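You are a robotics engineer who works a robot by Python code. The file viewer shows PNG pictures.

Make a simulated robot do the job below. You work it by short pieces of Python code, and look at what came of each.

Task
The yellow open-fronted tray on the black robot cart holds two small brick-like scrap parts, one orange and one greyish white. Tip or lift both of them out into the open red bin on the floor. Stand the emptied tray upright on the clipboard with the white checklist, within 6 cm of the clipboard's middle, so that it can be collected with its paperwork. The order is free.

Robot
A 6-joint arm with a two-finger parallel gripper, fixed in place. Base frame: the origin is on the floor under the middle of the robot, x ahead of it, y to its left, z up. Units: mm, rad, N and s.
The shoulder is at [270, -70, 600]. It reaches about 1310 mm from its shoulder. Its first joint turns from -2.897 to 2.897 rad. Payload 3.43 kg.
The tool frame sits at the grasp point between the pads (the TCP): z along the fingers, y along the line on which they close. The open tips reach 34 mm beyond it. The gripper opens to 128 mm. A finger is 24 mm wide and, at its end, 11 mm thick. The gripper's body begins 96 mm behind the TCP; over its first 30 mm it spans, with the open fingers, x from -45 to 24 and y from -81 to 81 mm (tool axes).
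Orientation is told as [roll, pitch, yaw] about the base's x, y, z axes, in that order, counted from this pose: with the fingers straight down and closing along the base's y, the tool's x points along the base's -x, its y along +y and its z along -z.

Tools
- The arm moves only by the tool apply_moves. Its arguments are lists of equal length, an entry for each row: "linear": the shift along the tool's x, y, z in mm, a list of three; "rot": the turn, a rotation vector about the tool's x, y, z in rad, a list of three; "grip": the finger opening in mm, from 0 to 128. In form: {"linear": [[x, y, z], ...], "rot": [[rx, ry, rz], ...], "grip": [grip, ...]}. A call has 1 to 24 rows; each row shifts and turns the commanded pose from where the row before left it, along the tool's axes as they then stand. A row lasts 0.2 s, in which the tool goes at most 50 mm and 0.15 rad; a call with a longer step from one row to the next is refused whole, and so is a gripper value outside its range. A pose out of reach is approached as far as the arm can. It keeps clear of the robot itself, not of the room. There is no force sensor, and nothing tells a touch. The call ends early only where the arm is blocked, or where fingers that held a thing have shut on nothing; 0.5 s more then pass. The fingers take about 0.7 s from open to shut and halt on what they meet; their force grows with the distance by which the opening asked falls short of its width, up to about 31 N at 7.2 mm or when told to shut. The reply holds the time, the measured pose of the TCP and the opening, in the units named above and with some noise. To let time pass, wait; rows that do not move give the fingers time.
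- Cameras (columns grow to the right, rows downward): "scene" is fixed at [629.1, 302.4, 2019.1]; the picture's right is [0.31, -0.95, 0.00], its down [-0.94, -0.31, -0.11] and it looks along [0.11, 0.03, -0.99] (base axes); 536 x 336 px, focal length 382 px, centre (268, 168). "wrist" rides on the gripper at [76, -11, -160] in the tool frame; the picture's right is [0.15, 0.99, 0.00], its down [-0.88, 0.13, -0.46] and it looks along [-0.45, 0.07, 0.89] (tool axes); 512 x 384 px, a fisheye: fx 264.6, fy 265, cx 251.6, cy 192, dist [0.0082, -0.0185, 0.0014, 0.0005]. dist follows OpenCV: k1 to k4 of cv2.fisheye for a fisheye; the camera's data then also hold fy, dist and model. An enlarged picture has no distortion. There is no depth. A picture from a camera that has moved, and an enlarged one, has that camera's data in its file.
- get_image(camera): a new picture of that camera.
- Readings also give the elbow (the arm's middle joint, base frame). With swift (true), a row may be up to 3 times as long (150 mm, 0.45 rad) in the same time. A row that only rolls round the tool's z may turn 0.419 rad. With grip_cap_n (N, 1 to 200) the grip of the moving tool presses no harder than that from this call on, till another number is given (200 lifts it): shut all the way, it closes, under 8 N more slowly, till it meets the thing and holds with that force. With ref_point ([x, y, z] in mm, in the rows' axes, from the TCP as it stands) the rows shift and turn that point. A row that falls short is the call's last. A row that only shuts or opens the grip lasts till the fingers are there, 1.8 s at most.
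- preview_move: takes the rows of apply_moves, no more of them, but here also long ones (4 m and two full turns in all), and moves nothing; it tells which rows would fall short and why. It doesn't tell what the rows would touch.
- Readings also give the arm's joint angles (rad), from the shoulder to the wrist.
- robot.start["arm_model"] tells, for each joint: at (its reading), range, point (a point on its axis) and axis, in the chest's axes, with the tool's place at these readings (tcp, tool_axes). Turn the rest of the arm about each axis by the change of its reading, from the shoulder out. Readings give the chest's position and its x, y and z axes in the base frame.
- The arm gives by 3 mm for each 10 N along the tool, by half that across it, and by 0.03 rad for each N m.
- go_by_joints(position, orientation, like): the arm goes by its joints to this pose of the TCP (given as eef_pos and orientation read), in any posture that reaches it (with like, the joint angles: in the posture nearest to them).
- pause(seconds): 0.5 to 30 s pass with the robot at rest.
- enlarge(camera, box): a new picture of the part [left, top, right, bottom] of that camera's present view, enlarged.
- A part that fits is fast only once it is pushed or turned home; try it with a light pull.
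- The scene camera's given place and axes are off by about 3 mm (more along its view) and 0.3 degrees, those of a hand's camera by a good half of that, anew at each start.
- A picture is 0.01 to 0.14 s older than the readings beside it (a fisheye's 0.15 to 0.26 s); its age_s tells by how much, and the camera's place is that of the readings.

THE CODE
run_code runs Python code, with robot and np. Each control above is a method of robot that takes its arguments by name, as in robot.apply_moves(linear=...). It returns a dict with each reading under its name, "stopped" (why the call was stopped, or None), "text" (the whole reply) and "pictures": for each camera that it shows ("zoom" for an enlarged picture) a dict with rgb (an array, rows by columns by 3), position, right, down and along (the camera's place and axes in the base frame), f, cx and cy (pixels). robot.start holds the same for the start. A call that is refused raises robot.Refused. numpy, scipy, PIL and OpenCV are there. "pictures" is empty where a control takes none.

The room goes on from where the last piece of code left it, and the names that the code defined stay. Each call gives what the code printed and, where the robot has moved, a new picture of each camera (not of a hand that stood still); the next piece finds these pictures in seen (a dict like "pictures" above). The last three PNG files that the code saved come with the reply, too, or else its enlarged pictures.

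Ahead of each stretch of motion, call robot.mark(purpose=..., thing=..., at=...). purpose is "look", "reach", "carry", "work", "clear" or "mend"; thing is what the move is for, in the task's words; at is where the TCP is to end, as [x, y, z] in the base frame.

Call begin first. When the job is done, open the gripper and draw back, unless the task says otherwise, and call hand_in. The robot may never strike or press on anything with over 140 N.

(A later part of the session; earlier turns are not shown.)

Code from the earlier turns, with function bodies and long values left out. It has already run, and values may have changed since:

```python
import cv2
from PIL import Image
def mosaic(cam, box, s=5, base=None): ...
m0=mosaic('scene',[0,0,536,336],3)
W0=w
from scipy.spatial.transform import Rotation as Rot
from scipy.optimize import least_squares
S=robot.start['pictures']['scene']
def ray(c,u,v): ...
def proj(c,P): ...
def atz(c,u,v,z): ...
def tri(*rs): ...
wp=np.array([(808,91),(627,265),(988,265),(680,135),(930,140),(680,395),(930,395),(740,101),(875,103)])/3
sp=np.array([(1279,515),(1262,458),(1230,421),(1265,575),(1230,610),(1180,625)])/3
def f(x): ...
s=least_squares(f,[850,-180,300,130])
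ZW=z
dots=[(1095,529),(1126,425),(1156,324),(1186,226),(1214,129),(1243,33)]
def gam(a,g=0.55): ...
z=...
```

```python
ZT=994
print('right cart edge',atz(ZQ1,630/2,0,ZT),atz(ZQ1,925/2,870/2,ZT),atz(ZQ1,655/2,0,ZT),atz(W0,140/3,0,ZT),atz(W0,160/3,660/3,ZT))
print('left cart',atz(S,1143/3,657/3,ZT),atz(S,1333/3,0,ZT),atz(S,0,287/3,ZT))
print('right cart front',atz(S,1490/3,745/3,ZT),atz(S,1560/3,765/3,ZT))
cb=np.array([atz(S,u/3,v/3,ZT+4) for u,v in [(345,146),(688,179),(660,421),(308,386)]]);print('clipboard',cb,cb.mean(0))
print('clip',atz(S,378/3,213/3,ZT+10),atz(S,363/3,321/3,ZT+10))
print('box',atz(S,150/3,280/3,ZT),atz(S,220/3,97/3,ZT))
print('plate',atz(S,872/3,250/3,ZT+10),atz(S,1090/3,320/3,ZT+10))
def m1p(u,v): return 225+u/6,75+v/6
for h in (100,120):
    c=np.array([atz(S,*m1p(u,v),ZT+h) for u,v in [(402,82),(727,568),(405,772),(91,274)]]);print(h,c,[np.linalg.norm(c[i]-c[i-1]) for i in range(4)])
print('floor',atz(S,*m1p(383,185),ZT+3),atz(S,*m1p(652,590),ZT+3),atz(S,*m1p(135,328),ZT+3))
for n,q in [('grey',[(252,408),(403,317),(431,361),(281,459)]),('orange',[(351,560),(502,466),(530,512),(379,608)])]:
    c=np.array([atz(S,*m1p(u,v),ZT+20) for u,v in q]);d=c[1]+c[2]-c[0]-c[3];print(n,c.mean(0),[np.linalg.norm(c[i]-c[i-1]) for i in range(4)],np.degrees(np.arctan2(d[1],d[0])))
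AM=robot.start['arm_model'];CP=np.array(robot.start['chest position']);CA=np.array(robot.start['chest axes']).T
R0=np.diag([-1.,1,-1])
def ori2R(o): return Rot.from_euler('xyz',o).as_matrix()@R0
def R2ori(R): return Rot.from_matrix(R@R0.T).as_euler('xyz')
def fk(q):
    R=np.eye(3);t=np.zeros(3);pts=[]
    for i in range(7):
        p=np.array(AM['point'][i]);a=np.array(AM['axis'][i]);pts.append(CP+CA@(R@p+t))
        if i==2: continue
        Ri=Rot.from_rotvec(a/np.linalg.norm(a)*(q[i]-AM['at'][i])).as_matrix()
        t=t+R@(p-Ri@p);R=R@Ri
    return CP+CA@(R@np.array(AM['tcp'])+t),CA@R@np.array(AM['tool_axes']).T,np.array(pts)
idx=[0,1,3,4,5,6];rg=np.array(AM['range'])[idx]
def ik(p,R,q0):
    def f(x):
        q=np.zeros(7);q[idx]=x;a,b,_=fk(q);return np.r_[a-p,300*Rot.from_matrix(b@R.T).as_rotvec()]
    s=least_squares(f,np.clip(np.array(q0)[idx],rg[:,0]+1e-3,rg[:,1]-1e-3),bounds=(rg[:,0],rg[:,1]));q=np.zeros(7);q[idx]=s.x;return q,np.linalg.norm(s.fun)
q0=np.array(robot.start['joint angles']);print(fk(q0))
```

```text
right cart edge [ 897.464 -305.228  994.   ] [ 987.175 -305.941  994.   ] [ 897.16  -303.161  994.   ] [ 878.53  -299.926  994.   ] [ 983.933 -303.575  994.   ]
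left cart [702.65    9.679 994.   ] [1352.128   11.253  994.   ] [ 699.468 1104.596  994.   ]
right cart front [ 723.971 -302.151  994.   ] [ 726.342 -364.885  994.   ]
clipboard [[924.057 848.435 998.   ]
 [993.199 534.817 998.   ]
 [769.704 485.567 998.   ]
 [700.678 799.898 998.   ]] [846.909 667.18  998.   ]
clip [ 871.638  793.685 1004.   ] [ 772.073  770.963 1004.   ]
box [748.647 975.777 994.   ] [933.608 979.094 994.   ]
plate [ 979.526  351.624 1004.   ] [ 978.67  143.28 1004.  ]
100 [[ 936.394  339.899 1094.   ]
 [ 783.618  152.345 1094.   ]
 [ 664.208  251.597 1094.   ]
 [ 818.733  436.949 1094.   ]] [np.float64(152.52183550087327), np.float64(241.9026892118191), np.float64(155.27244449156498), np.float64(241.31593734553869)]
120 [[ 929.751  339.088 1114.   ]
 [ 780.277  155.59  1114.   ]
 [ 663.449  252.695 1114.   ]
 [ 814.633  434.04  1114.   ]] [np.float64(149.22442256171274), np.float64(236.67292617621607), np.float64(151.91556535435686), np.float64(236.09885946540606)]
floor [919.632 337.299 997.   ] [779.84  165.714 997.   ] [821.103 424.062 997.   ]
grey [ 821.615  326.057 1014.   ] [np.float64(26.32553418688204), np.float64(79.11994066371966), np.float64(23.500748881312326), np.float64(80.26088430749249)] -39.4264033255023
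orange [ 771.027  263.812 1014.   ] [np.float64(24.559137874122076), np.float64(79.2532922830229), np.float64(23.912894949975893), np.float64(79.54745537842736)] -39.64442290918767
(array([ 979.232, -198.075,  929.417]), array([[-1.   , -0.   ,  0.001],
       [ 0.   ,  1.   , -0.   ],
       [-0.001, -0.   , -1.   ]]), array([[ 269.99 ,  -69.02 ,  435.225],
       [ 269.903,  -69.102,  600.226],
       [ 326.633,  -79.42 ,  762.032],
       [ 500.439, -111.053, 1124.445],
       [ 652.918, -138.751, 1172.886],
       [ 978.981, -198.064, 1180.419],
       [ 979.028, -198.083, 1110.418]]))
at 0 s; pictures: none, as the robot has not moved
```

```python
a=np.array([0.178,0.984,0])
for n,u,v,z in [('fore L',1335,750,1170),('fore L',1335,750,1210),('fore R',1460,812,1210),('fore L2',1490,440,1180),('fore R2',1608,500,1210),('elb L',1262,860,1150),('elb L',1295,800,1190),('elb R',1370,965,1190),('disc',1203,920,1124),('wdisc',1528,362,1180)]:
    p=atz(S,u/3,v/3,z);print(n,p,(p-np.array([270,-69,0]))@a)
from scipy.spatial.transform import Slerp
from scipy.interpolate import PchipInterpolator
def pose(yaw,tilt=0,tdir=0):
    # fingers lean by tilt toward the heading tdir (deg)
    t=np.radians(tdir);ax=np.array([np.sin(t),-np.cos(t),0])
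    return Rot.from_rotvec(ax*np.radians(tilt)).as_matrix()@ori2R([0,0,np.radians(yaw)])
cur={'p':np.array(robot.start['eef_pos'],float),'R':ori2R(robot.start['orientation']),'g':128.,'q':q0}
def plan(wps,step=42,rstep=0.13,blend=50,ease=True):
    # wps: list of (p,R,g). polyline with rounded corners
    P=[cur['p']]+[np.array(w[0],float) for w in wps];Rs=[cur['R']]+[w[1] for w in wps];G=[cur['g']]+[w[2] for w in wps]
    n=len(P);ts=np.linspace(0,n-1,400*(n-1)+1)
    pts=np.array([np.interp(ts,range(n),[p[k] for p in P]) for k in range(3)]).T
    bl=blend if hasattr(blend,'__len__') else [blend]*n
    for i in range(1,n-1):
        l0=np.linalg.norm(P[i]-P[i-1]);l1=np.linalg.norm(P[i+1]-P[i]);b=min(bl[i-1],l0/2,l1/2)
        if b<1: continue
        t0=i-b/l0;t1=i+b/l1;A=P[i]+(P[i-1]-P[i])*b/l0;B=P[i]+(P[i+1]-P[i])*b/l1
        m=(ts>t0)&(ts<t1);u=np.interp(ts[m],[t0,i,t1],[0,.5,1])[:,None]
        pts[m]=(1-u)**2*A+2*u*(1-u)*P[i]+u**2*B
    sl=Slerp(range(n),Rot.from_matrix(Rs));rr=sl(ts)
    ds=np.maximum(np.linalg.norm(np.diff(pts,axis=0),axis=1)/step,(rr[:-1].inv()*rr[1:]).magnitude()/rstep)+1e-9
    s=np.r_[0,np.cumsum(ds)];L=s[-1]
    if ease and L>1.2:
        N=int(np.ceil(L+1.3));w=np.ones(N);w[0]=.55;w[-1]=.4
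        if N>2:w[-2]=.75
    else:
        N=max(1,int(np.ceil(L)));w=np.ones(N)
    ss=np.cumsum(w)/w.sum()*L;tt=np.clip(np.interp(ss,s,ts),0,n-1)
    return [(np.array([np.interp(t,ts,pts[:,k]) for k in range(3)]),sl(t).as_matrix(),float(np.interp(t,range(n),G))) for t in tt]
def rows(path):
    p,R=cur['p'],cur['R'];lin=[];rot=[];g=[]
    for p1,R1,g1 in path:
        lin.append((R.T@(p1-p)).tolist());rot.append(Rot.from_matrix(R.T@R1).as_rotvec().tolist());g.append(round(g1,1));p,R=p1,R1
    return dict(linear=lin,rot=rot,grip=g)
def check(path,pv=True):
    q=cur['q']
    for p,R,g in path:
        q,e=ik(p,R,q);print(p.round(),R2ori(R).round(2),round(g),q[idx].round(2),round(e,1),'elbow',fk(q)[2][3].round())
    if pv: print(robot.preview_move(**rows(path[:24]))['text'])
def go(path,**kw):
    for i in range(0,len(path),24):
        seg=path[i:i+24];r=robot.apply_moves(**rows(seg),**kw)
        cur.update(p=seg[-1][0],R=seg[-1][1],g=seg[-1][2],q=np.array(r['joint angles']))
        print(r['text']);print('err',np.array(r['eef_pos'])-cur['p'],Rot.from_matrix(ori2R(r['orientation'])@cur['R'].T).as_rotvec())
        if r['stopped']: print('STOPPED',r['stopped']);break
    return r
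path=plan([([900,-160,1120],pose(-8),100),([790,80,1190],pose(-30),64)],blend=80)
check(path)
```

```text
fore L [ 669.03   -91.869 1170.   ] 48.524123436216854
fore L [ 667.149  -73.296 1210.   ] 66.46562745523853
fore R [ 653.366 -166.336 1210.   ] -27.53920223815585
fore L2 [ 922.946 -137.359 1180.   ] 48.959285711835975
fore R2 [ 896.586 -212.148 1210.   ] -29.32488623686107
elb L [ 576.073  -70.837 1150.   ] 52.67333889616157
elb L [ 625.636  -64.77  1190.   ] 67.4654298458478
elb R [ 533.313 -144.363 1190.   ] -27.28697024132585
disc [ 518.07   -51.462 1124.   ] 61.41421992723589
wdisc [ 989.198 -149.75  1180.   ] 48.55897701508525
[ 973. -194.  946.] [ 0.    0.   -0.01] 125 [ 0.18  0.33  1.18  0.    1.63 -0.16] 0.0 elbow [ 497. -110. 1126.]
[ 958. -187.  983.] [ 0.    0.   -0.04] 120 [ 0.17  0.31  1.14  0.    1.69 -0.13] 0.0 elbow [ 486. -106. 1131.]
[ 942. -180. 1019.] [ 0.    0.   -0.07] 114 [ 0.16  0.3   1.08  0.    1.76 -0.1 ] 0.0 elbow [ 478. -103. 1134.]
[ 927. -172. 1056.] [ 0.    0.   -0.09] 109 [ 0.16  0.29  1.02  0.    1.84 -0.06] 0.0 elbow [ 474. -101. 1136.]
[ 910. -158. 1090.] [ 0.    0.   -0.12] 103 [ 0.14  0.28  0.96  0.    1.91 -0.02] 0.0 elbow [ 469.  -97. 1138.]
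[ 892. -135. 1118.] [ 0.    0.   -0.17] 97 [ 0.11  0.26  0.92 -0.    1.96  0.06] 0.0 elbow [ 460.  -89. 1142.]
[ 874. -103. 1136.] [ 0.    0.   -0.23] 92 [ 0.06  0.24  0.91 -0.    1.99  0.17] 0.0 elbow [ 449.  -79. 1146.]
[ 858.  -68. 1147.] [ 0.    0.   -0.29] 86 [-0.    0.21  0.92 -0.    2.01  0.29] 0.5 elbow [ 435.  -69. 1150.]
[ 841.  -32. 1157.] [ 0.    0.   -0.34] 81 [-0.06  0.18  0.94 -0.    2.01  0.41] 4.0 elbow [ 419.  -60. 1155.]
[ 825.    3. 1168.] [ 0.   0.  -0.4] 75 [-0.13  0.16  0.95 -0.    2.01  0.53] 8.1 elbow [ 405.  -52. 1158.]
[ 809.   39. 1178.] [ 0.    0.   -0.46] 70 [-0.2   0.14  0.96 -0.    2.01  0.66] 12.7 elbow [ 393.  -45. 1161.]
[ 797.   66. 1186.] [ 0.   0.  -0.5] 66 [-0.25  0.13  0.96 -0.    2.01  0.75] 16.4 elbow [ 385.  -40. 1162.]
[ 790.   80. 1190.] [ 0.    0.   -0.52] 64 [-0.28  0.13  0.96 -0.    2.01  0.8 ] 18.5 elbow [ 382.  -37. 1163.]
would fall short: row 9, 11, 13 (row 9: joint 5 at its end (1 is at the shoulder); short by 11.0 mm and 0.017 rad; no clear posture reaches the last pose from here; it does with the tool turned by [0.227, -0.14, 0.0] rad about the base axes)
at 0 s; pictures: scene, wrist
```

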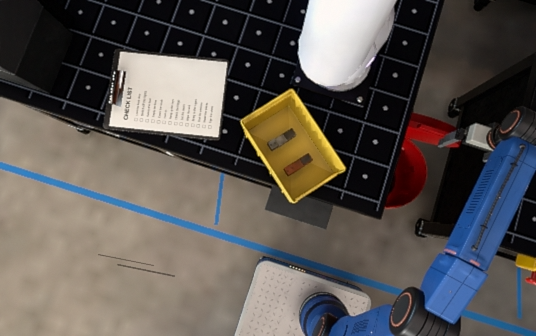

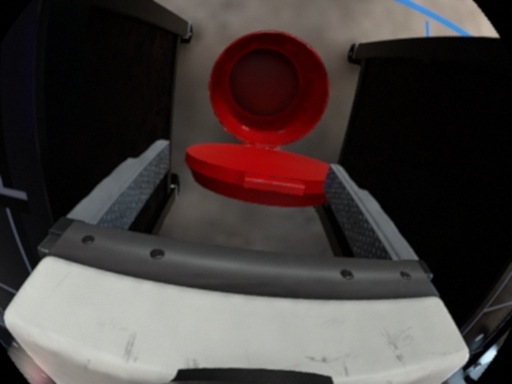

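```python
def head(p): return np.degrees(np.arctan2(p[1]+69,p[0]-270))
def mintilt(p,yaw=-39):
    for t in range(0,70,1):
        q,e=ik(np.array(p,float),pose(yaw,t,head(p)),[-np.radians(head(p)),0.3,0,0.9,0,1.8,0.8])
        if e<0.2 and q[5]<1.98: return t,q[idx].round(2)
for xy in [(790,80),(771,264),(822,326),(800,600),(847,667)]:
    for z in (1030,1070,1110,1150,1190,1220):
        print(xy,z,mintilt([*xy,z]))
```

```text
(790, 80) 1030 (0, array([-0.28,  0.03,  1.4 , -0.  ,  1.71,  0.96]))
(790, 80) 1070 (0, array([-0.28,  0.05,  1.29, -0.  ,  1.79,  0.96]))
(790, 80) 1110 (0, array([-0.28,  0.08,  1.17, -0.  ,  1.89,  0.96]))
(790, 80) 1150 (1, array([-0.28,  0.11,  1.05, -0.  ,  1.97,  0.96]))
(790, 80) 1190 (6, array([-0.28,  0.11,  0.95, -0.  ,  1.97,  0.96]))
(790, 80) 1220 (10, array([-0.28,  0.12,  0.87, -0.  ,  1.97,  0.96]))
(771, 264) 1030 (0, array([-0.59,  0.14,  1.27, -0.  ,  1.73,  1.27]))
(771, 264) 1070 (0, array([-0.59,  0.17,  1.15, -0.  ,  1.82,  1.27]))
(771, 264) 1110 (0, array([-0.59,  0.2 ,  1.02, -0.  ,  1.92,  1.27]))
(771, 264) 1150 (3, array([-0.59,  0.22,  0.9 , -0.  ,  1.97,  1.27]))
(771, 264) 1190 (8, array([-0.59,  0.23,  0.8 , -0.  ,  1.98,  1.27]))
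(771, 264) 1220 (13, array([-0.59,  0.22,  0.74, -0.  ,  1.95,  1.27]))
(822, 326) 1030 (0, array([-0.62,  0.3 ,  1.06, -0.  ,  1.78,  1.3 ]))
(822, 326) 1070 (0, array([-0.62,  0.33,  0.92, -0.  ,  1.89,  1.3 ]))
(822, 326) 1110 (2, array([-0.62,  0.36,  0.79, -0.  ,  1.96,  1.3 ]))
(822, 326) 1150 (7, array([-0.62,  0.37,  0.69, -0.  ,  1.97,  1.3 ]))
(822, 326) 1190 (13, array([-0.62,  0.37,  0.59, -0.  ,  1.96,  1.3 ]))
(822, 326) 1220 (17, array([-0.62,  0.4 ,  0.47, -0.  ,  1.98,  1.3 ]))
(800, 600) 1030 (9, array([-0.9 ,  0.71,  0.35, -0.  ,  1.92,  1.58]))
(800, 600) 1070 (15, array([-0.9 ,  0.71,  0.26, -0.  ,  1.9 ,  1.58]))
(800, 600) 1110 (22, array([-0.9 ,  0.67,  0.28, -0.  ,  1.81,  1.58]))
(800, 600) 1150 (29, array([-0.9 ,  0.63,  0.29, -0.  ,  1.72,  1.58]))
(800, 600) 1190 (36, array([-0.9 ,  0.59,  0.3 , -0.  ,  1.62,  1.58]))
(800, 600) 1220 (41, array([-0.9 ,  0.59,  0.26, -0.  ,  1.58,  1.58]))
(847, 667) 1030 (24, array([-0.91,  0.78,  0.27, -0.  ,  1.67,  1.59]))
(847, 667) 1070 (30, array([-0.91,  0.74,  0.29, -0.  ,  1.6 ,  1.59]))
(847, 667) 1110 (36, array([-0.91,  0.71,  0.27, -0.  ,  1.53,  1.59]))
(847, 667) 1150 (42, array([-0.91,  0.7 ,  0.22, -0.  ,  1.48,  1.59]))
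(847, 667) 1190 (49, array([-0.91,  0.63,  0.32, -0.  ,  1.33,  1.59]))
(847, 667) 1220 (54, array([-0.91,  0.61,  0.33, -0.  ,  1.26,  1.59]))
at 0 s; pictures: none, as the robot has not moved
```

```python
p1=[775,170,1190]
path=plan([([890,-150,1130],pose(-8,4,-7),100),(p1,pose(-34,10,head(p1)),62)],blend=100)
check(path,pv=False)
t=robot.preview_move(**rows(path))['text'];print(t)
if 'would fall short' not in t or 'none' in t.lower():
    robot.mark(purpose='reach',thing='orange scrap part',at=[771,264,1034])
    r=go(path)
```

```text
[ 973. -194.  945.] [ 0.   -0.   -0.01] 125 [ 0.18  0.33  1.19  0.    1.62 -0.16] 0.0 elbow [ 494. -109. 1127.]
[ 957. -185.  982.] [ 0.   -0.02 -0.04] 120 [ 0.17  0.3   1.16  0.    1.66 -0.13] 0.0 elbow [ 479. -105. 1134.]
[ 940. -176. 1018.] [-0.   -0.03 -0.06] 115 [ 0.16  0.28  1.12  0.    1.72 -0.1 ] 0.0 elbow [ 467. -101. 1139.]
[ 924. -167. 1054.] [-0.   -0.04 -0.09] 110 [ 0.15  0.26  1.07  0.    1.77 -0.06] 0.0 elbow [ 456.  -97. 1143.]
[ 907. -152. 1087.] [ 0.   -0.06 -0.11] 105 [ 0.13  0.24  1.02  0.    1.82 -0.02] 0.0 elbow [ 446.  -92. 1146.]
[ 889. -129. 1115.] [ 0.   -0.07 -0.15] 99 [ 0.1   0.21  0.99 -0.    1.86  0.05] 0.0 elbow [ 434.  -85. 1150.]
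[ 873.  -97. 1135.] [ 0.02 -0.08 -0.21] 94 [0.05 0.19 0.98 0.01 1.89 0.16] 0.0 elbow [ 422.  -77. 1154.]
[ 858.  -61. 1147.] [ 0.04 -0.08 -0.27] 89 [-0.01  0.17  0.99  0.02  1.9   0.28] 0.0 elbow [ 408.  -68. 1158.]
[ 845.  -24. 1154.] [ 0.06 -0.09 -0.32] 85 [-0.07  0.14  1.    0.02  1.9   0.4 ] 0.0 elbow [ 396.  -60. 1160.]
[ 831.   14. 1161.] [ 0.08 -0.09 -0.37] 81 [-0.14  0.13  1.01  0.03  1.89  0.52] 0.0 elbow [ 385.  -53. 1163.]
[ 818.   51. 1168.] [ 0.09 -0.09 -0.43] 76 [-0.21  0.11  1.01  0.02  1.89  0.64] 0.0 elbow [ 377.  -47. 1164.]
[ 804.   89. 1175.] [ 0.11 -0.09 -0.48] 72 [-0.28  0.11  1.    0.02  1.89  0.77] 0.0 elbow [ 371.  -40. 1165.]
[ 791.  127. 1182.] [ 0.13 -0.09 -0.54] 67 [-0.35  0.11  0.98  0.01  1.89  0.89] 0.0 elbow [ 368.  -33. 1165.]
[ 780.  155. 1187.] [ 0.14 -0.09 -0.58] 64 [-0.41  0.11  0.97  0.    1.9   0.99] 0.0 elbow [ 368.  -26. 1164.]
[ 775.  170. 1190.] [ 0.15 -0.09 -0.6 ] 62 [-0.44  0.11  0.96 -0.    1.9   1.04] 0.0 elbow [ 368.  -23. 1164.]
every row is in reach
clock: 4.7
eef_pos: [774.8, 170.1, 1192.2]
orientation: [0.149, -0.089, -0.604]
width: 60.9
joint angles: [-0.445, 0.115, 0.0, 0.944, 0.0, 1.908, 1.042]
elbow: [370.0, -25.6, 1161.8]
joints allow a turn about the tool's z of: [1.92, -4.014]
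chest position: [270.8, 0.8, 598.6]
chest axes: [[1.0, 0.0, -0.0016], [0.0, 1.0, 0.0001], [0.0016, -0.0001, 1.0]]
err [-0.2  0.1  2.2] [-0.001  0.001 -0.004]
at 5 s; pictures: scene, wrist
```

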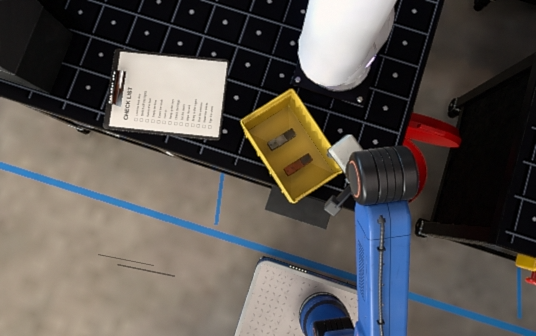

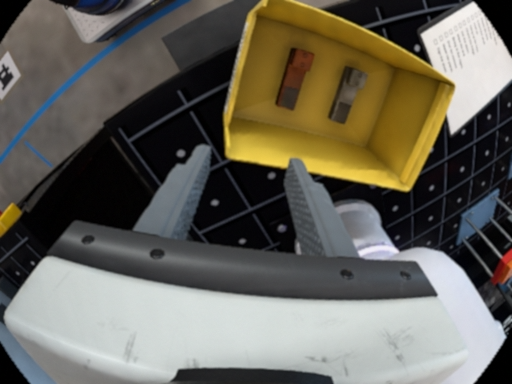

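```python
W1=robot.get_image(camera='wrist')['pictures']['wrist']
A1=robot.enlarge(camera='wrist',box=[215,0,465,200])['pictures']['zoom']
B1=robot.enlarge(camera='wrist',box=[268,35,378,135])['pictures']['zoom']
for n,z in (('a',A1),('b',B1)):
    print({k:v for k,v in z.items() if k!='rgb'},z['rgb'].shape)
    Image.fromarray(gam(z['rgb'],0.8)).resize((1024,1024),Image.LANCZOS).save(n+'.png')
Image.fromarray(gam(W1['rgb'],0.7)).resize((1536,1152),Image.LANCZOS).save('c.png')
```

```text
{'position': array([ 681.9,  190.4, 1340.4]), 'right': array([0.424, 0.895, 0.136]), 'down': array([ 0.723, -0.425,  0.545]), 'along': array([ 0.546, -0.133, -0.827]), 'f': 314.4, 'cx': 53.5, 'cy': 455.4, 'age_s': 0.234} (512, 512, 3)
{'position': array([ 681.9,  190.4, 1340.4]), 'right': array([0.424, 0.895, 0.136]), 'down': array([ 0.723, -0.425,  0.545]), 'along': array([ 0.546, -0.133, -0.827]), 'f': 955.9, 'cx': -60.5, 'cy': 715.1, 'age_s': 0.234} (512, 512, 3)
at 5 s; pictures: a.png, b.png, c.png
```

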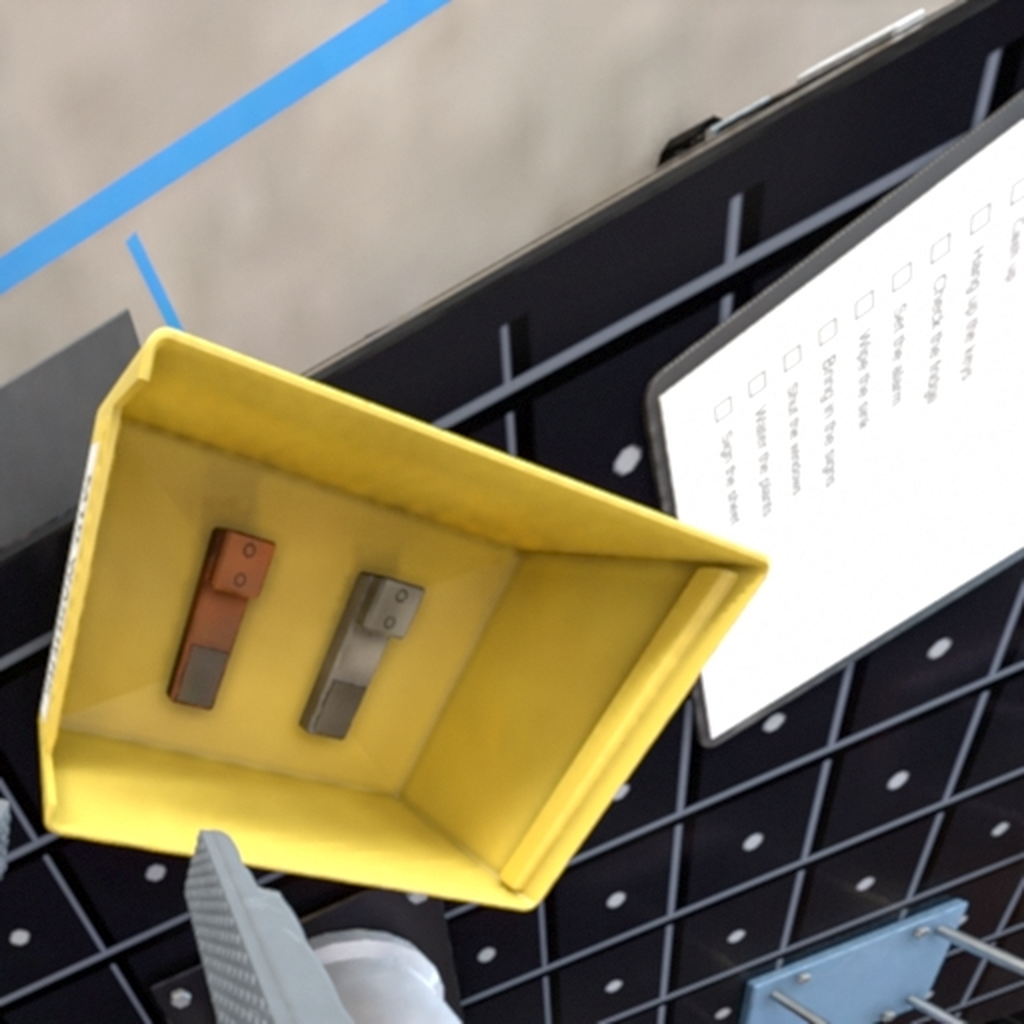

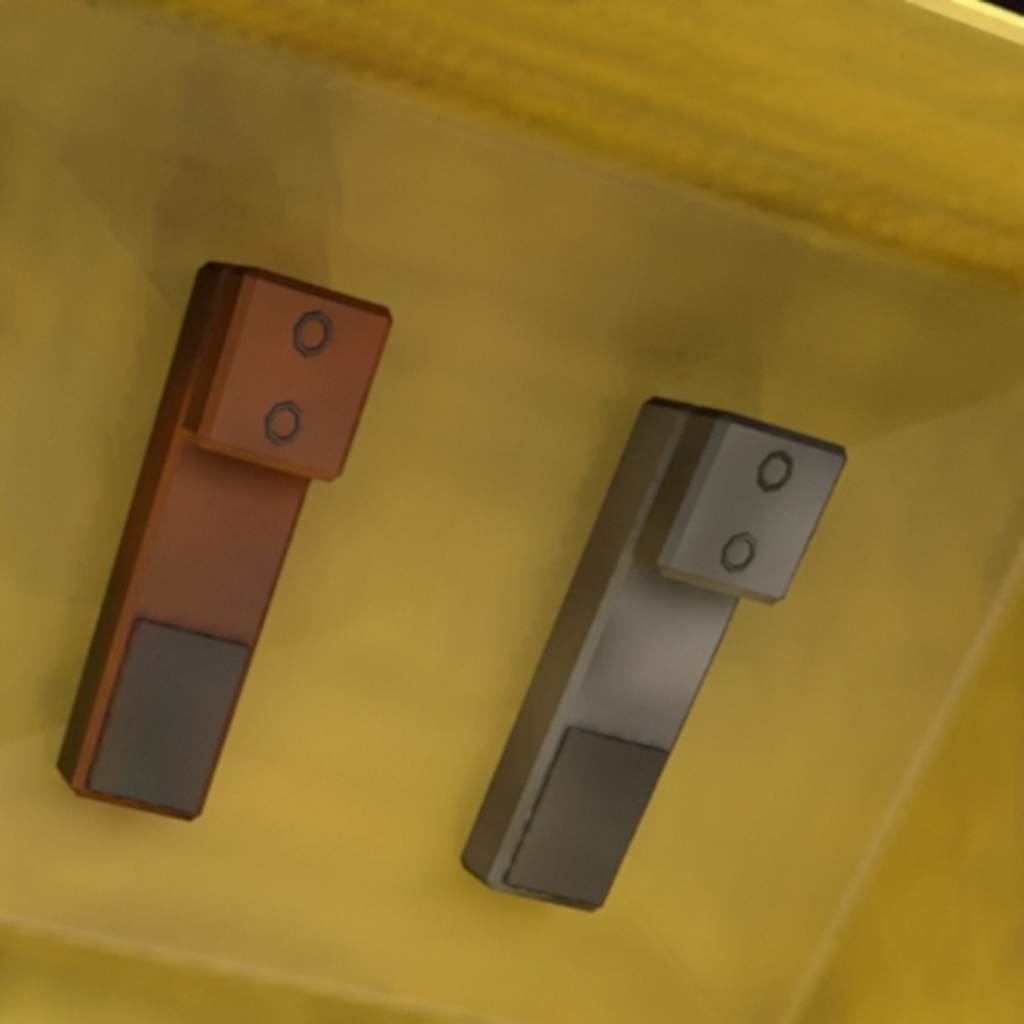

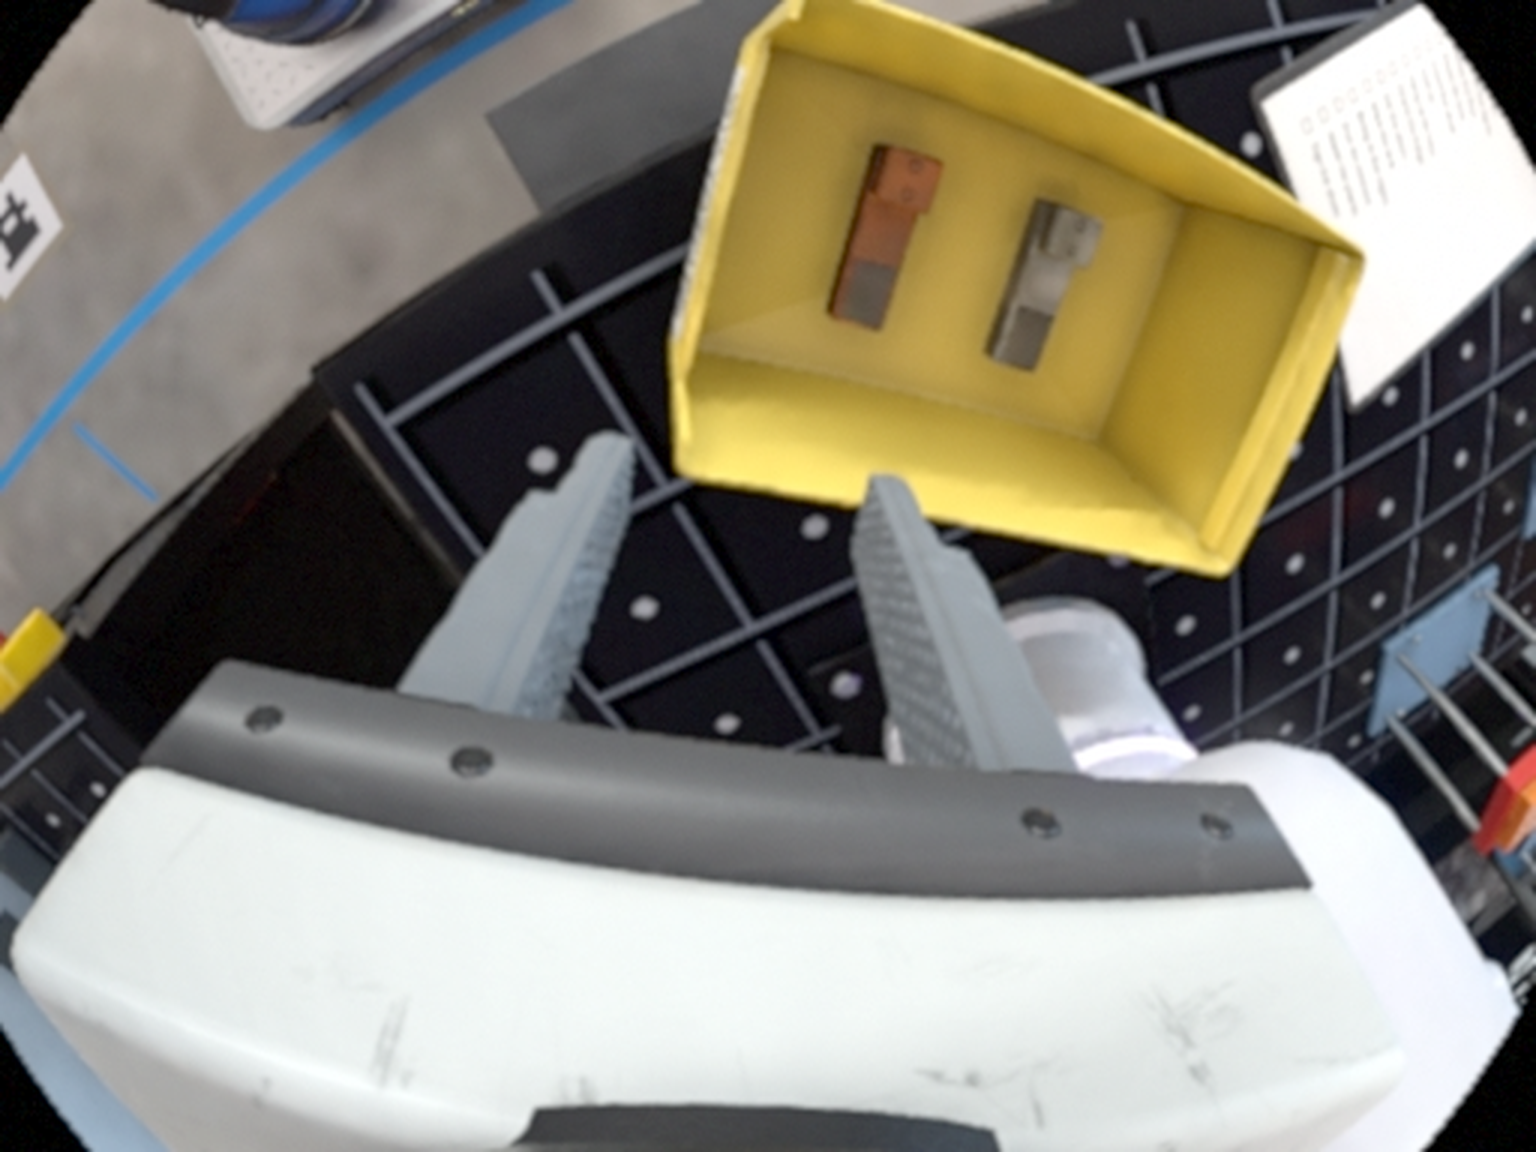

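```python
def T(n,c,w,s,k=2): 
    p=tri(ray(c,w[0]/k,w[1]/k),ray(S,*s));print(n,p);return p[0]
T('rim back L',A1,(768,562),m1p(95,275));T('rim back R',A1,(531,908),m1p(401,85));T('rim front R',A1,(50,830),m1p(722,570));T('rim front L',A1,(160,329),m1p(408,766))
T('floor back R',A1,(400,795),m1p(383,185))
T('front lip L',A1,(122,408),m1p(428,745));T('front lip R',A1,(55,745),m1p(668,590))
T('o ring1',B1,(312,333),m1p(377,575));T('o ring2',B1,(283,423),m1p(401,560));T('g ring1',B1,(774,470),m1p(277,421));T('g ring2',B1,(738,552),m1p(300,407))
T('o pad1',B1,(139,618),m1p(449,504));T('o pad2',B1,(249,645),m1p(471,539));T('o pad3',B1,(89,790),m1p(502,470));T('o pad4',B1,(198,812),m1p(525,505))
T('g pad1',B1,(569,727),m1p(350,355));T('g pad2',B1,(669,751),m1p(372,390));T('g pad3',B1,(506,882),m1p(403,321));T('g pad4',B1,(602,903),m1p(426,356))
T('o pad1',B1,(139,618),m1p(471,539));T('o pad2',B1,(249,645),m1p(449,504));T('o pad3',B1,(89,790),m1p(525,505));T('o pad4',B1,(198,812),m1p(502,470))
T('g pad1',B1,(569,727),m1p(372,390));T('g pad2',B1,(669,751),m1p(350,355));T('g pad3',B1,(506,882),m1p(426,356));T('g pad4',B1,(602,903),m1p(403,321))
T('dot',A1,(627,460),(675/3,394/3));T('dot',A1,(156,873),(1021/3,392/3));T('dot',A1,(20,937),(1126/3,425/3));T('dot',A1,(616,899),(743/3,194/3));T('dot',A1,(487,955),(845/3,226/3))
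T('paper',A1,(659,398),(655/3,411/3));T('paper',A1,(711,739),(681/3,187/3))
for zz in (994,998,1002): print(zz,[atz(B1,u/2,v/2,zz) for u,v in [(57,768),(199,268),(461,860),(645,402)]])
```

```text
rim back L (array([ 816.622,  431.952, 1112.56 ]), [1.7, 1.7])
rim back R (array([ 929.824,  336.08 , 1117.055]), [3.7, 3.7])
rim front R (array([ 775.229,  157.622, 1135.658]), [3.1, 3.1])
rim front L (array([ 666.363,  251.461, 1100.562]), [0.3, 0.3])
floor back R (array([920.872, 335.329, 999.206]), [2.6, 2.6])
front lip L (array([ 678.28 ,  243.115, 1051.5  ]), [1.4, 1.4])
front lip R (array([ 773.62 ,  165.205, 1057.361]), [2.2, 2.2])
o ring1 (array([ 748.225,  284.731, 1008.438]), [1.7, 1.7])
o ring2 (array([ 757.902,  276.491, 1009.146]), [1.9, 1.9])
g ring1 (array([ 799.381,  347.718, 1015.409]), [2.1, 2.1])
g ring2 (array([ 808.698,  339.681, 1015.989]), [2.5, 2.5])
o pad1 (array([802.427, 260.338, 914.421]), [1.1, 1.1])
o pad2 (array([ 770.312,  251.202, 1058.483]), [3.2, 3.2])
o pad3 (array([827.385, 238.808, 919.414]), [4.0, 4.0])
o pad4 (array([ 788.9  ,  234.897, 1063.478]), [1.5, 1.5])
g pad1 (array([849.552, 327.124, 957.514]), [2.1, 2.1])
g pad2 (array([ 820.612,  310.496, 1046.27 ]), [3.3, 3.3])
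g pad3 (array([873.219, 307.274, 959.263]), [3.3, 3.3])
g pad4 (array([ 840.381,  293.543, 1048.086]), [1.9, 1.9])
o pad1 (array([779.19 , 248.307, 992.225]), [2.3, 2.3])
o pad2 (array([ 789.964,  262.917, 1000.189]), [2.2, 2.2])
o pad3 (array([800.628, 229.428, 997.817]), [2.7, 2.7])
o pad4 (array([ 811.167,  244.709, 1004.786]), [2.4, 2.4])
g pad1 (array([ 828.527,  311.225, 1003.545]), [2.9, 2.9])
g pad2 (array([ 839.616,  325.553, 1007.971]), [2.7, 2.7])
g pad3 (array([ 849.974,  292.731, 1006.036]), [2.6, 2.6])
g pad4 (array([ 861.267,  307.515, 1009.081]), [2.5, 2.5])
dot (array([801.   , 482.158, 987.173]), [1.8, 1.8])
dot (array([898.648, 178.779, 995.019]), [3.7, 3.7])
dot (array([ 895.458,   81.099, 1002.047]), [3.5, 3.5])
dot (array([ 993.783,  444.559, 1061.797]), [33.5, 33.5])
dot (array([ 980.103,  352.409, 1079.926]), [27.3, 27.3])
paper (array([779.81 , 493.877, 990.785]), [1.8, 1.8])
paper (array([988.303, 537.555, 993.908]), [3.5, 3.5])
994 [array([797.638, 224.125, 994.   ]), array([736.089, 274.35 , 994.   ]), array([849.756, 287.738, 994.   ]), array([788.231, 338.079, 994.   ])]
998 [array([796.301, 223.736, 998.   ]), array([735.463, 273.381, 998.   ]), array([847.818, 286.614, 998.   ]), array([787.003, 336.373, 998.   ])]
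1002 [array([ 794.965,  223.346, 1002.   ]), array([ 734.838,  272.412, 1002.   ]), array([ 845.879,  285.49 , 1002.   ]), array([ 785.775,  334.668, 1002.   ])]
at 5 s; pictures: none, as the robot has not moved
```

```python
def blob(img,u,v,r):
    g=img.astype(float).mean(2);x0=int(u-r);y0=int(v-r)
    if x0<0 or y0<0 or x0+2*r+1>g.shape[1] or y0+2*r+1>g.shape[0]: return None
    s=g[y0:y0+2*r+1,x0:x0+2*r+1];c=g[int(v),int(u)];th=(c+np.median(s))/2
    n,lab=cv2.connectedComponents((s>th).astype(np.uint8));l=lab[int(v)-y0,int(u)-x0]
    m=cv2.dilate((lab==l).astype(np.uint8),np.ones((3,3)))>0;w=np.clip(s-np.median(s),0,None)*m
    yy,xx=np.mgrid[:s.shape[0],:s.shape[1]]
    return (x0+(xx*w).sum()/w.sum()+.5,y0+(yy*w).sum()/w.sum()+.5)
pairs=[((542,459),(1095,529)),((644,607),(1126,425)),((727,723),(1156,324)),((815,526),(1021,392)),((1251,143),(675,394)),((1186,624),(878,129)),((1295,563),(776,98)),((1387,508),(675,66)),((1461,458),(575,35)),((1390,396),(641,162)),((1467,350),(540,130))]
obs=[] # (name,cam,(u,v),sigma px)
for i,(w,s) in enumerate(pairs):
    bw=blob(W1['rgb'],w[0]/3,w[1]/3,8);bs=blob(m0,*s,14);bs=(bs[0]/3,bs[1]/3)
    print(i,tri(ray(W1,*bw),ray(S,*bs)))
    obs+=[('d%d'%i,W1,bw,.4),('d%d'%i,S,bs,.15)]
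obs+=[('d2',ZW,(924/2,153/1.5),1.5),('d20',ZW,(641/2,284/1.5),1.5),('d20',S,tuple(np.array(blob(m0,1186,226,14))/3),.15)]
def add(n,c,w,s,sw=1,ss=.25): obs.extend([(n,c,(w[0]/2,w[1]/2),sw),(n,S,s,ss)])
add('o1',B1,(312,333),m1p(377,575));add('o2',B1,(283,423),m1p(401,560));add('g1',B1,(774,470),m1p(277,421));add('g2',B1,(738,552),m1p(300,407))
add('op1',B1,(139,618),m1p(471,539));add('op2',B1,(249,645),m1p(449,504));add('op3',B1,(89,790),m1p(525,505));add('op4',B1,(198,812),m1p(502,470))
add('gp1',B1,(569,727),m1p(372,390));add('gp2',B1,(669,751),m1p(350,355));add('gp3',B1,(506,882),m1p(426,356));add('gp4',B1,(602,903),m1p(403,321))
add('rBL',A1,(768,562),m1p(95,275),2,.6);add('rBR',A1,(531,908),m1p(401,85),2,.6);add('rFR',A1,(50,830),m1p(722,570),2,.6);add('rFL',A1,(160,329),m1p(408,766),2,.6)
add('fBR',A1,(400,795),m1p(383,185),2,.6);add('lipL',A1,(122,408),m1p(428,745),2,.6);add('lipR',A1,(55,745),m1p(668,590),2,.6)
add('pa1',A1,(659,398),(655/3,411/3),1,.4);add('pa2',A1,(711,739),(681/3,187/3),1,.4)
def corr(c,x):
    d=x[:6] if abs(c['position'][2]-2019.1)<.01 else x[6:12]
    M=np.array([c['right'],c['down'],c['along']]).T;M2=M@Rot.from_rotvec(d[3:]/1000).as_matrix()
    o=dict(c);o.update(position=c['position']+M@d[:3],right=M2[:,0],down=M2[:,1],along=M2[:,2]);return o
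def BA():
    names=sorted({o[0] for o in obs});P0=np.array([tri(*[ray(o[1],*o[2]) for o in obs if o[0]==n])[0] for n in names])
    cams={id(o[1]):o[1] for o in obs}
    def f(x):
        P=x[13:].reshape(-1,3);cc={k:corr(c,x) for k,c in cams.items()}
        r=[(proj(cc[id(o[1])],P[names.index(o[0])])[0]-o[2])/o[3] for o in obs]
        return np.r_[np.ravel(r),x[:12]/np.array([2,2,4,4,4,4,1.5,1.5,2.5,3,3,3]),[(P[i,2]-x[12])/.3 for i,n in enumerate(names) if n[0]=='d']]
    s=least_squares(f,np.r_[np.zeros(12),994,P0.ravel()],loss='soft_l1')
    cov=np.linalg.inv(s.jac.T@s.jac);sd=np.sqrt(np.diag(cov))
    print(s.x[:13],sd[12],'rms',np.sqrt(np.mean(s.fun**2)))
    PT=dict(zip(names,s.x[13:].reshape(-1,3)))
    for i,n in enumerate(names): print(n,PT[n].round(1),sd[13+3*i:16+3*i].round(1))
    return s.x[:13],PT
X,PT=BA()
```

```text
0 (array([ 793.489,   84.479, 1015.846]), [2.8, 2.8])
1 (array([ 894.777,   80.744, 1002.174]), [3.4, 3.4])
2 (array([994.727,  79.803, 998.946]), [3.8, 3.8])
3 (array([898.86 , 178.339, 992.894]), [3.8, 3.8])
4 (array([800.906, 482.427, 986.834]), [2.0, 2.0])
5 (array([1098.059,  379.517,  992.63 ]), [3.8, 3.8])
6 (array([1098.439,  480.258,  992.17 ]), [3.6, 3.6])
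7 (array([1098.458,  580.702,  992.529]), [3.6, 3.6])
8 (array([1098.18 ,  681.118,  993.031]), [3.4, 3.4])
9 (array([1000.113,  581.504,  991.228]), [3.1, 3.1])
10 (array([999.62 , 681.717, 992.208]), [3.0, 3.0])
[  1.246   0.202  -0.162  -1.076   4.623   1.911   0.56   -0.469  -0.422
   0.552  -0.536  -2.619 996.028] 2.1587047775520154 rms 0.2696353790911101
d0 [798.4  76.  996. ] [1.5 1.8 2.2]
d1 [897.5  76.  996. ] [1.5 1.7 2.2]
d10 [996.3 674.4 996. ] [2.5 2.4 2.2]
d2 [996.8  75.9 996. ] [1.5 1.8 2.1]
d20 [1095.2   76.   996.1] [1.5 1.8 2.2]
d3 [897.5 175.8 996. ] [1.6 1.7 2.2]
d4 [798.3 474.9 996. ] [2.  2.  2.2]
d5 [1094.9  375.5  996. ] [1.9 1.9 2.2]
d6 [1094.8  475.2  996. ] [2.1 2.  2.2]
d7 [1094.7  574.8  996. ] [2.3 2.2 2.2]
d8 [1094.6  674.4  996. ] [2.6 2.4 2.2]
d9 [996.5 574.8 996. ] [2.2 2.2 2.2]
fBR [ 917.3  330.8 1006.4] [3.2 2.4 6.5]
g1 [ 796.2  341.9 1026.7] [1.8 1.9 2.8]
g2 [ 805.5  334.1 1027. ] [1.9 1.9 2.9]
gp1 [ 824.9  306.2 1014.8] [1.9 1.9 3.1]
gp2 [ 836.   320.5 1018.2] [1.9 1.8 2.8]
gp3 [ 846.1  288.6 1016. ] [1.9 1.8 3. ]
gp4 [ 857.4  303.3 1018.2] [1.9 1.8 2.9]
lipL [ 677.3  239.  1076. ] [1.9 2.  8.4]
lipR [ 772.2  163.  1062.8] [ 3.6  2.8 14.4]
o1 [ 745.2  279.5 1026.9] [1.8 1.8 3.5]
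o2 [ 754.5  271.6 1027.6] [1.8 1.8 3.5]
op1 [ 774.9  244.4 1011.5] [1.8 1.8 3.9]
op2 [ 785.8  258.8 1016.6] [1.8 1.8 3.5]
op3 [ 796.5  226.3 1013.2] [1.9 1.7 3.8]
op4 [ 807.1  241.4 1018.2] [1.9 1.7 3.7]
pa1 [777.7 486.3 999.3] [2.1 2.5 3. ]
pa2 [984.7 531.3 998.8] [2.5 2.5 3.2]
rBL [ 814.2  426.2 1118. ] [2.2 2.4 3.1]
rBR [ 927.2  332.5 1120.3] [2.6 2.1 3.9]
rFL [ 666.5  247.2 1118.2] [1.8 2.  5.8]
rFR [ 775.9  154.7 1133.4] [2.8 2.2 7.7]
at 5 s; pictures: none, as the robot has not moved
```

```python
Bc=corr(B1,X)
e=np.array([np.cos(np.radians(50.7)),np.sin(np.radians(50.7)),0]);f_=np.array([e[1],-e[0],0])
for n,top,bot in [('o',(76,792),(57,768)),('g',(488,884),(461,860))]:
    t=atz(Bc,top[0]/2,top[1]/2,1015)
    print(n,t,[(zz,((atz(Bc,bot[0]/2,bot[1]/2,zz)-t)[:2]).round(1)) for zz in (998,1001,1004)])
YAW=-39.3
po=np.array([768.5,261,1038.])
h=head(po)
path=plan([([767,260,1182],pose(YAW,8,h),54),([*po[:2],1115],pose(YAW),54),([*po[:2],1080],pose(YAW),54)],blend=[32,0],step=36)
check(path,pv=False)
t=robot.preview_move(**rows(path))['text'];print(t)
if 'every row is in reach' in t:
    robot.mark(purpose='reach',thing='orange scrap part',at=po.tolist())
    r=go(path)
    W2=robot.get_image(camera='wrist')['pictures']['wrist']
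    B2=robot.enlarge(camera='wrist',box=[190,30,400,210])['pictures']['zoom']
    Image.fromarray(gam(B2['rgb'],0.8)).resize((1024,1024),Image.LANCZOS).save('a.png')
```

```text
o [ 795.114  223.971 1015.   ] [(998, array([0.4, 0.2])), (1001, array([-0.6, -0.1])), (1004, array([-1.6, -0.4]))]
g [ 845.322  285.739 1015.   ] [(998, array([1.5, 1.4])), (1001, array([0.1, 0.5])), (1004, array([-1.4, -0.3]))]
[ 773.  187. 1188.] [ 0.15 -0.08 -0.62] 60 [-0.47  0.13  0.94 -0.    1.9   1.08] 0.0 elbow [ 374.  -16. 1162.]
[ 771.  219. 1186.] [ 0.14 -0.06 -0.65] 58 [-0.52  0.16  0.91 -0.    1.92  1.17] 0.0 elbow [ 386.   -2. 1159.]
[ 768.  249. 1177.] [ 0.13 -0.04 -0.68] 54 [-0.57  0.18  0.89  0.    1.92  1.25] 0.0 elbow [ 395.   10. 1155.]
[ 768.  260. 1149.] [ 0.07 -0.02 -0.69] 54 [-0.58  0.2   0.94 -0.    1.94  1.27] 0.0 elbow [ 400.   17. 1153.]
[ 768.  261. 1117.] [ 0.   -0.   -0.69] 54 [-0.58  0.2   1.01 -0.    1.93  1.27] 0.0 elbow [ 401.   18. 1152.]
[ 768.  261. 1093.] [ 0.    0.   -0.69] 54 [-0.58  0.18  1.09 -0.    1.87  1.27] 0.0 elbow [ 392.   11. 1156.]
[ 768.  261. 1080.] [ 0.    0.   -0.69] 54 [-0.58  0.17  1.13 -0.    1.84  1.27] 0.0 elbow [ 387.    8. 1157.]
every row is in reach
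clock: 6.5
eef_pos: [768.1, 261.4, 1080.9]
orientation: [0.0, -0.001, -0.688]
width: 55.0
joint angles: [-0.588, 0.168, 0.0, 1.124, -0.002, 1.85, 1.278]
elbow: [385.1, 8.8, 1155.5]
joints allow a turn about the tool's z of: [1.745, -4.189]
chest position: [271.6, 0.9, 598.9]
chest axes: [[1.0, 0.0002, -0.0016], [-0.0002, 1.0, -0.0002], [0.0016, 0.0002, 1.0]]
err [-0.4  0.4  0.9] [-0.001 -0.001 -0.002]
at 7 s; pictures: scene, wrist, a.png
```

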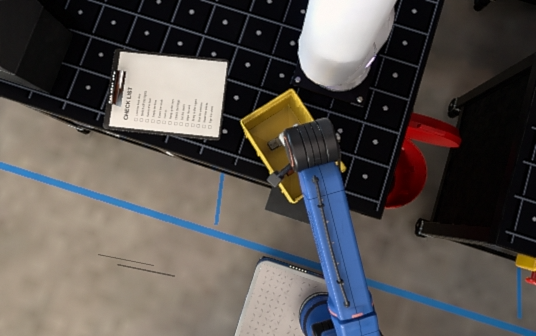

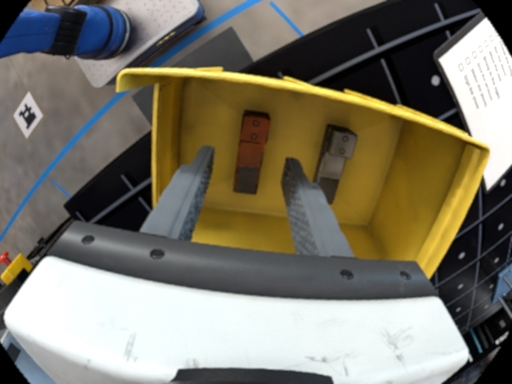

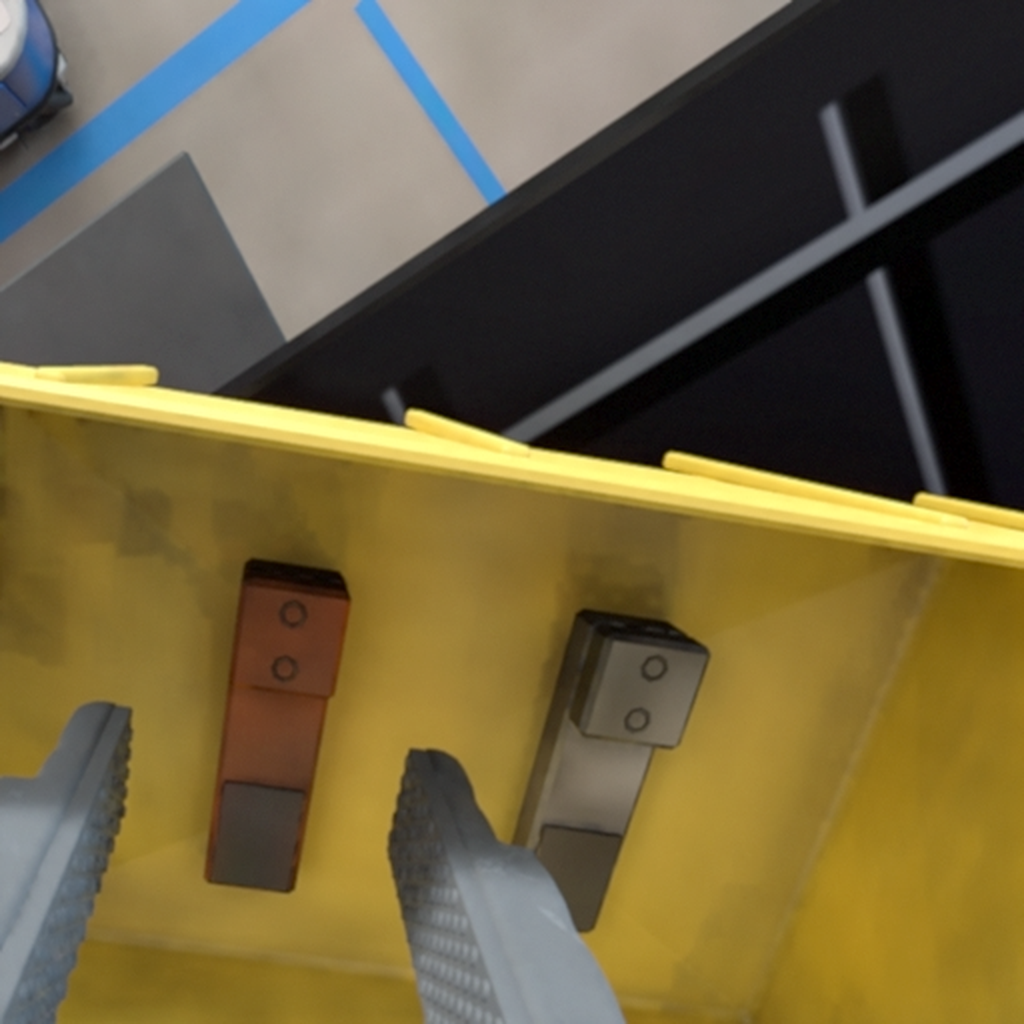

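```python
for n,uv in [('o1',(293,613)),('o2',(285,668)),('g1',(653,668)),('g2',(637,719)),('op1',(225,782)),('op2',(305,790)),('gp1',(543,825)),('gp2',(621,835))]:
    obs.append((n,B2,(uv[0]/2,uv[1]/2),.8))
obs.append(('fBR',B2,(750/2,1016/2),2))
obs.append(('d4',W2,blob(W2['rgb'],435,80,9),.4));obs.append(('rBL',W2,(488,147),1.2));obs.append(('rFL',W2,(120,71),1.5))
X,PT=BA()
Bc=corr(B2,X)
print('floor edge',[atz(Bc,u/2,v/2,1002) for u,v in [(100,937),(750,1016),(935,562)]])
print('left rim',[atz(Bc,u/2,v/2,1119) for u,v in [(200,398),(200,420),(800,503),(800,524)]])
```

```text
[ -1.007   0.704  -3.606  -5.5     6.028  -3.382  -0.969  -1.107  -6.11
   1.991  -0.89   -8.931 998.783] 2.8255162174653505 rms 0.6705032488197304
d0 [794.4  75.1 998.8] [1.6 1.9 2.8]
d1 [893.6  75.7 998.8] [1.6 1.8 2.8]
d10 [988.5 674.1 998.8] [2.1 2.3 2.8]
d2 [992.8  76.2 998.8] [1.5 1.7 2.8]
d20 [1091.1   76.9  998.8] [1.5 1.7 2.9]
d3 [893.  175.6 998.8] [1.5 1.8 2.8]
d4 [792.2 473.9 998.7] [1.7 2.1 2.8]
d5 [1088.8  376.3  998.8] [1.6 1.7 2.8]
d6 [1087.9  475.8  998.8] [1.7 1.8 2.8]
d7 [1087.2  575.1  998.8] [1.9 2.  2.8]
d8 [1086.4  674.5  998.8] [2.2 2.2 2.8]
d9 [989.3 574.8 998.8] [1.9 2.1 2.8]
fBR [ 913.6  332.6 1002.1] [2.9 2.  4.6]
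g1 [ 790.4  341.1 1030.2] [1.6 1.9 2.8]
g2 [ 799.9  333.8 1029.4] [1.6 1.8 2.8]
gp1 [ 819.5  305.8 1017.3] [1.6 1.8 2.9]
gp2 [ 830.9  320.7 1019.5] [1.6 1.8 3. ]
gp3 [ 841.   288.3 1018.8] [1.7 1.9 3.1]
gp4 [ 852.2  303.  1021. ] [1.7 1.9 3.1]
lipL [ 672.3  237.9 1079.6] [2.  2.2 8.5]
lipR [ 768.2  162.1 1064.7] [ 3.5  2.9 14.2]
o1 [ 740.6  279.3 1027.7] [1.6 1.9 2.7]
o2 [ 750.2  271.7 1027.1] [1.6 1.9 2.7]
op1 [ 769.8  243.6 1015.4] [1.6 1.9 2.6]
op2 [ 782.   259.  1015.1] [1.6 1.8 2.7]
op3 [ 791.8  225.7 1015.6] [1.8 1.9 3.8]
op4 [ 802.3  240.9 1020.8] [1.8 1.9 3.7]
pa1 [ 771.3  485.5 1002.3] [1.8 2.6 3.2]
pa2 [ 977.9  531.4 1001.3] [2.2 2.4 3.6]
rBL [ 808.9  426.8 1117. ] [2.1 2.4 3.7]
rBR [ 922.   332.9 1123.2] [2.4 2.1 4.1]
rFL [ 662.2  246.3 1120.4] [1.8 2.  2.8]
rFR [ 772.   154.1 1136. ] [2.8 2.3 7.7]
floor edge [array([ 795.853,  185.604, 1002.   ]), array([ 912.93 ,  332.983, 1002.   ]), array([ 811.533,  411.279, 1002.   ])]
left rim [array([ 697.381,  291.661, 1119.   ]), array([ 699.295,  290.439, 1119.   ]), array([ 742.838,  346.561, 1119.   ]), array([ 745.146,  345.839, 1119.   ])]
at 7 s; pictures: none, as the robot has not moved
```

```python
po=np.array([767,260.7,1038.5])
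path=plan([(po,pose(YAW),54)],step=22)
path+=[(po,pose(YAW),0.)]
robot.mark(purpose='reach',thing='orange scrap part',at=po.tolist())
r=go(path)
B3=robot.enlarge(camera='wrist',box=[180,60,380,240])['pictures']['zoom']
Image.fromarray(gam(B3['rgb'],0.8)).resize((1024,1024),Image.LANCZOS).save('a.png')
```

```text
clock: 8.6
eef_pos: [765.1, 260.6, 1040.5]
orientation: [0.0, 0.001, -0.688]
width: 23.2
joint angles: [-0.59, 0.14, 0.0, 1.25, 0.0, 1.754, 1.279]
elbow: [372.4, 0.4, 1159.2]
joints allow a turn about the tool's z of: [1.745, -4.189]
chest position: [271.6, 0.8, 598.9]
chest axes: [[1.0, 0.0, -0.0016], [0.0, 1.0, -0.0002], [0.0016, 0.0002, 1.0]]
err [-1.9 -0.1  2. ] [ 0.001  0.001 -0.002]
at 9 s; pictures: scene, wrist, a.png
```

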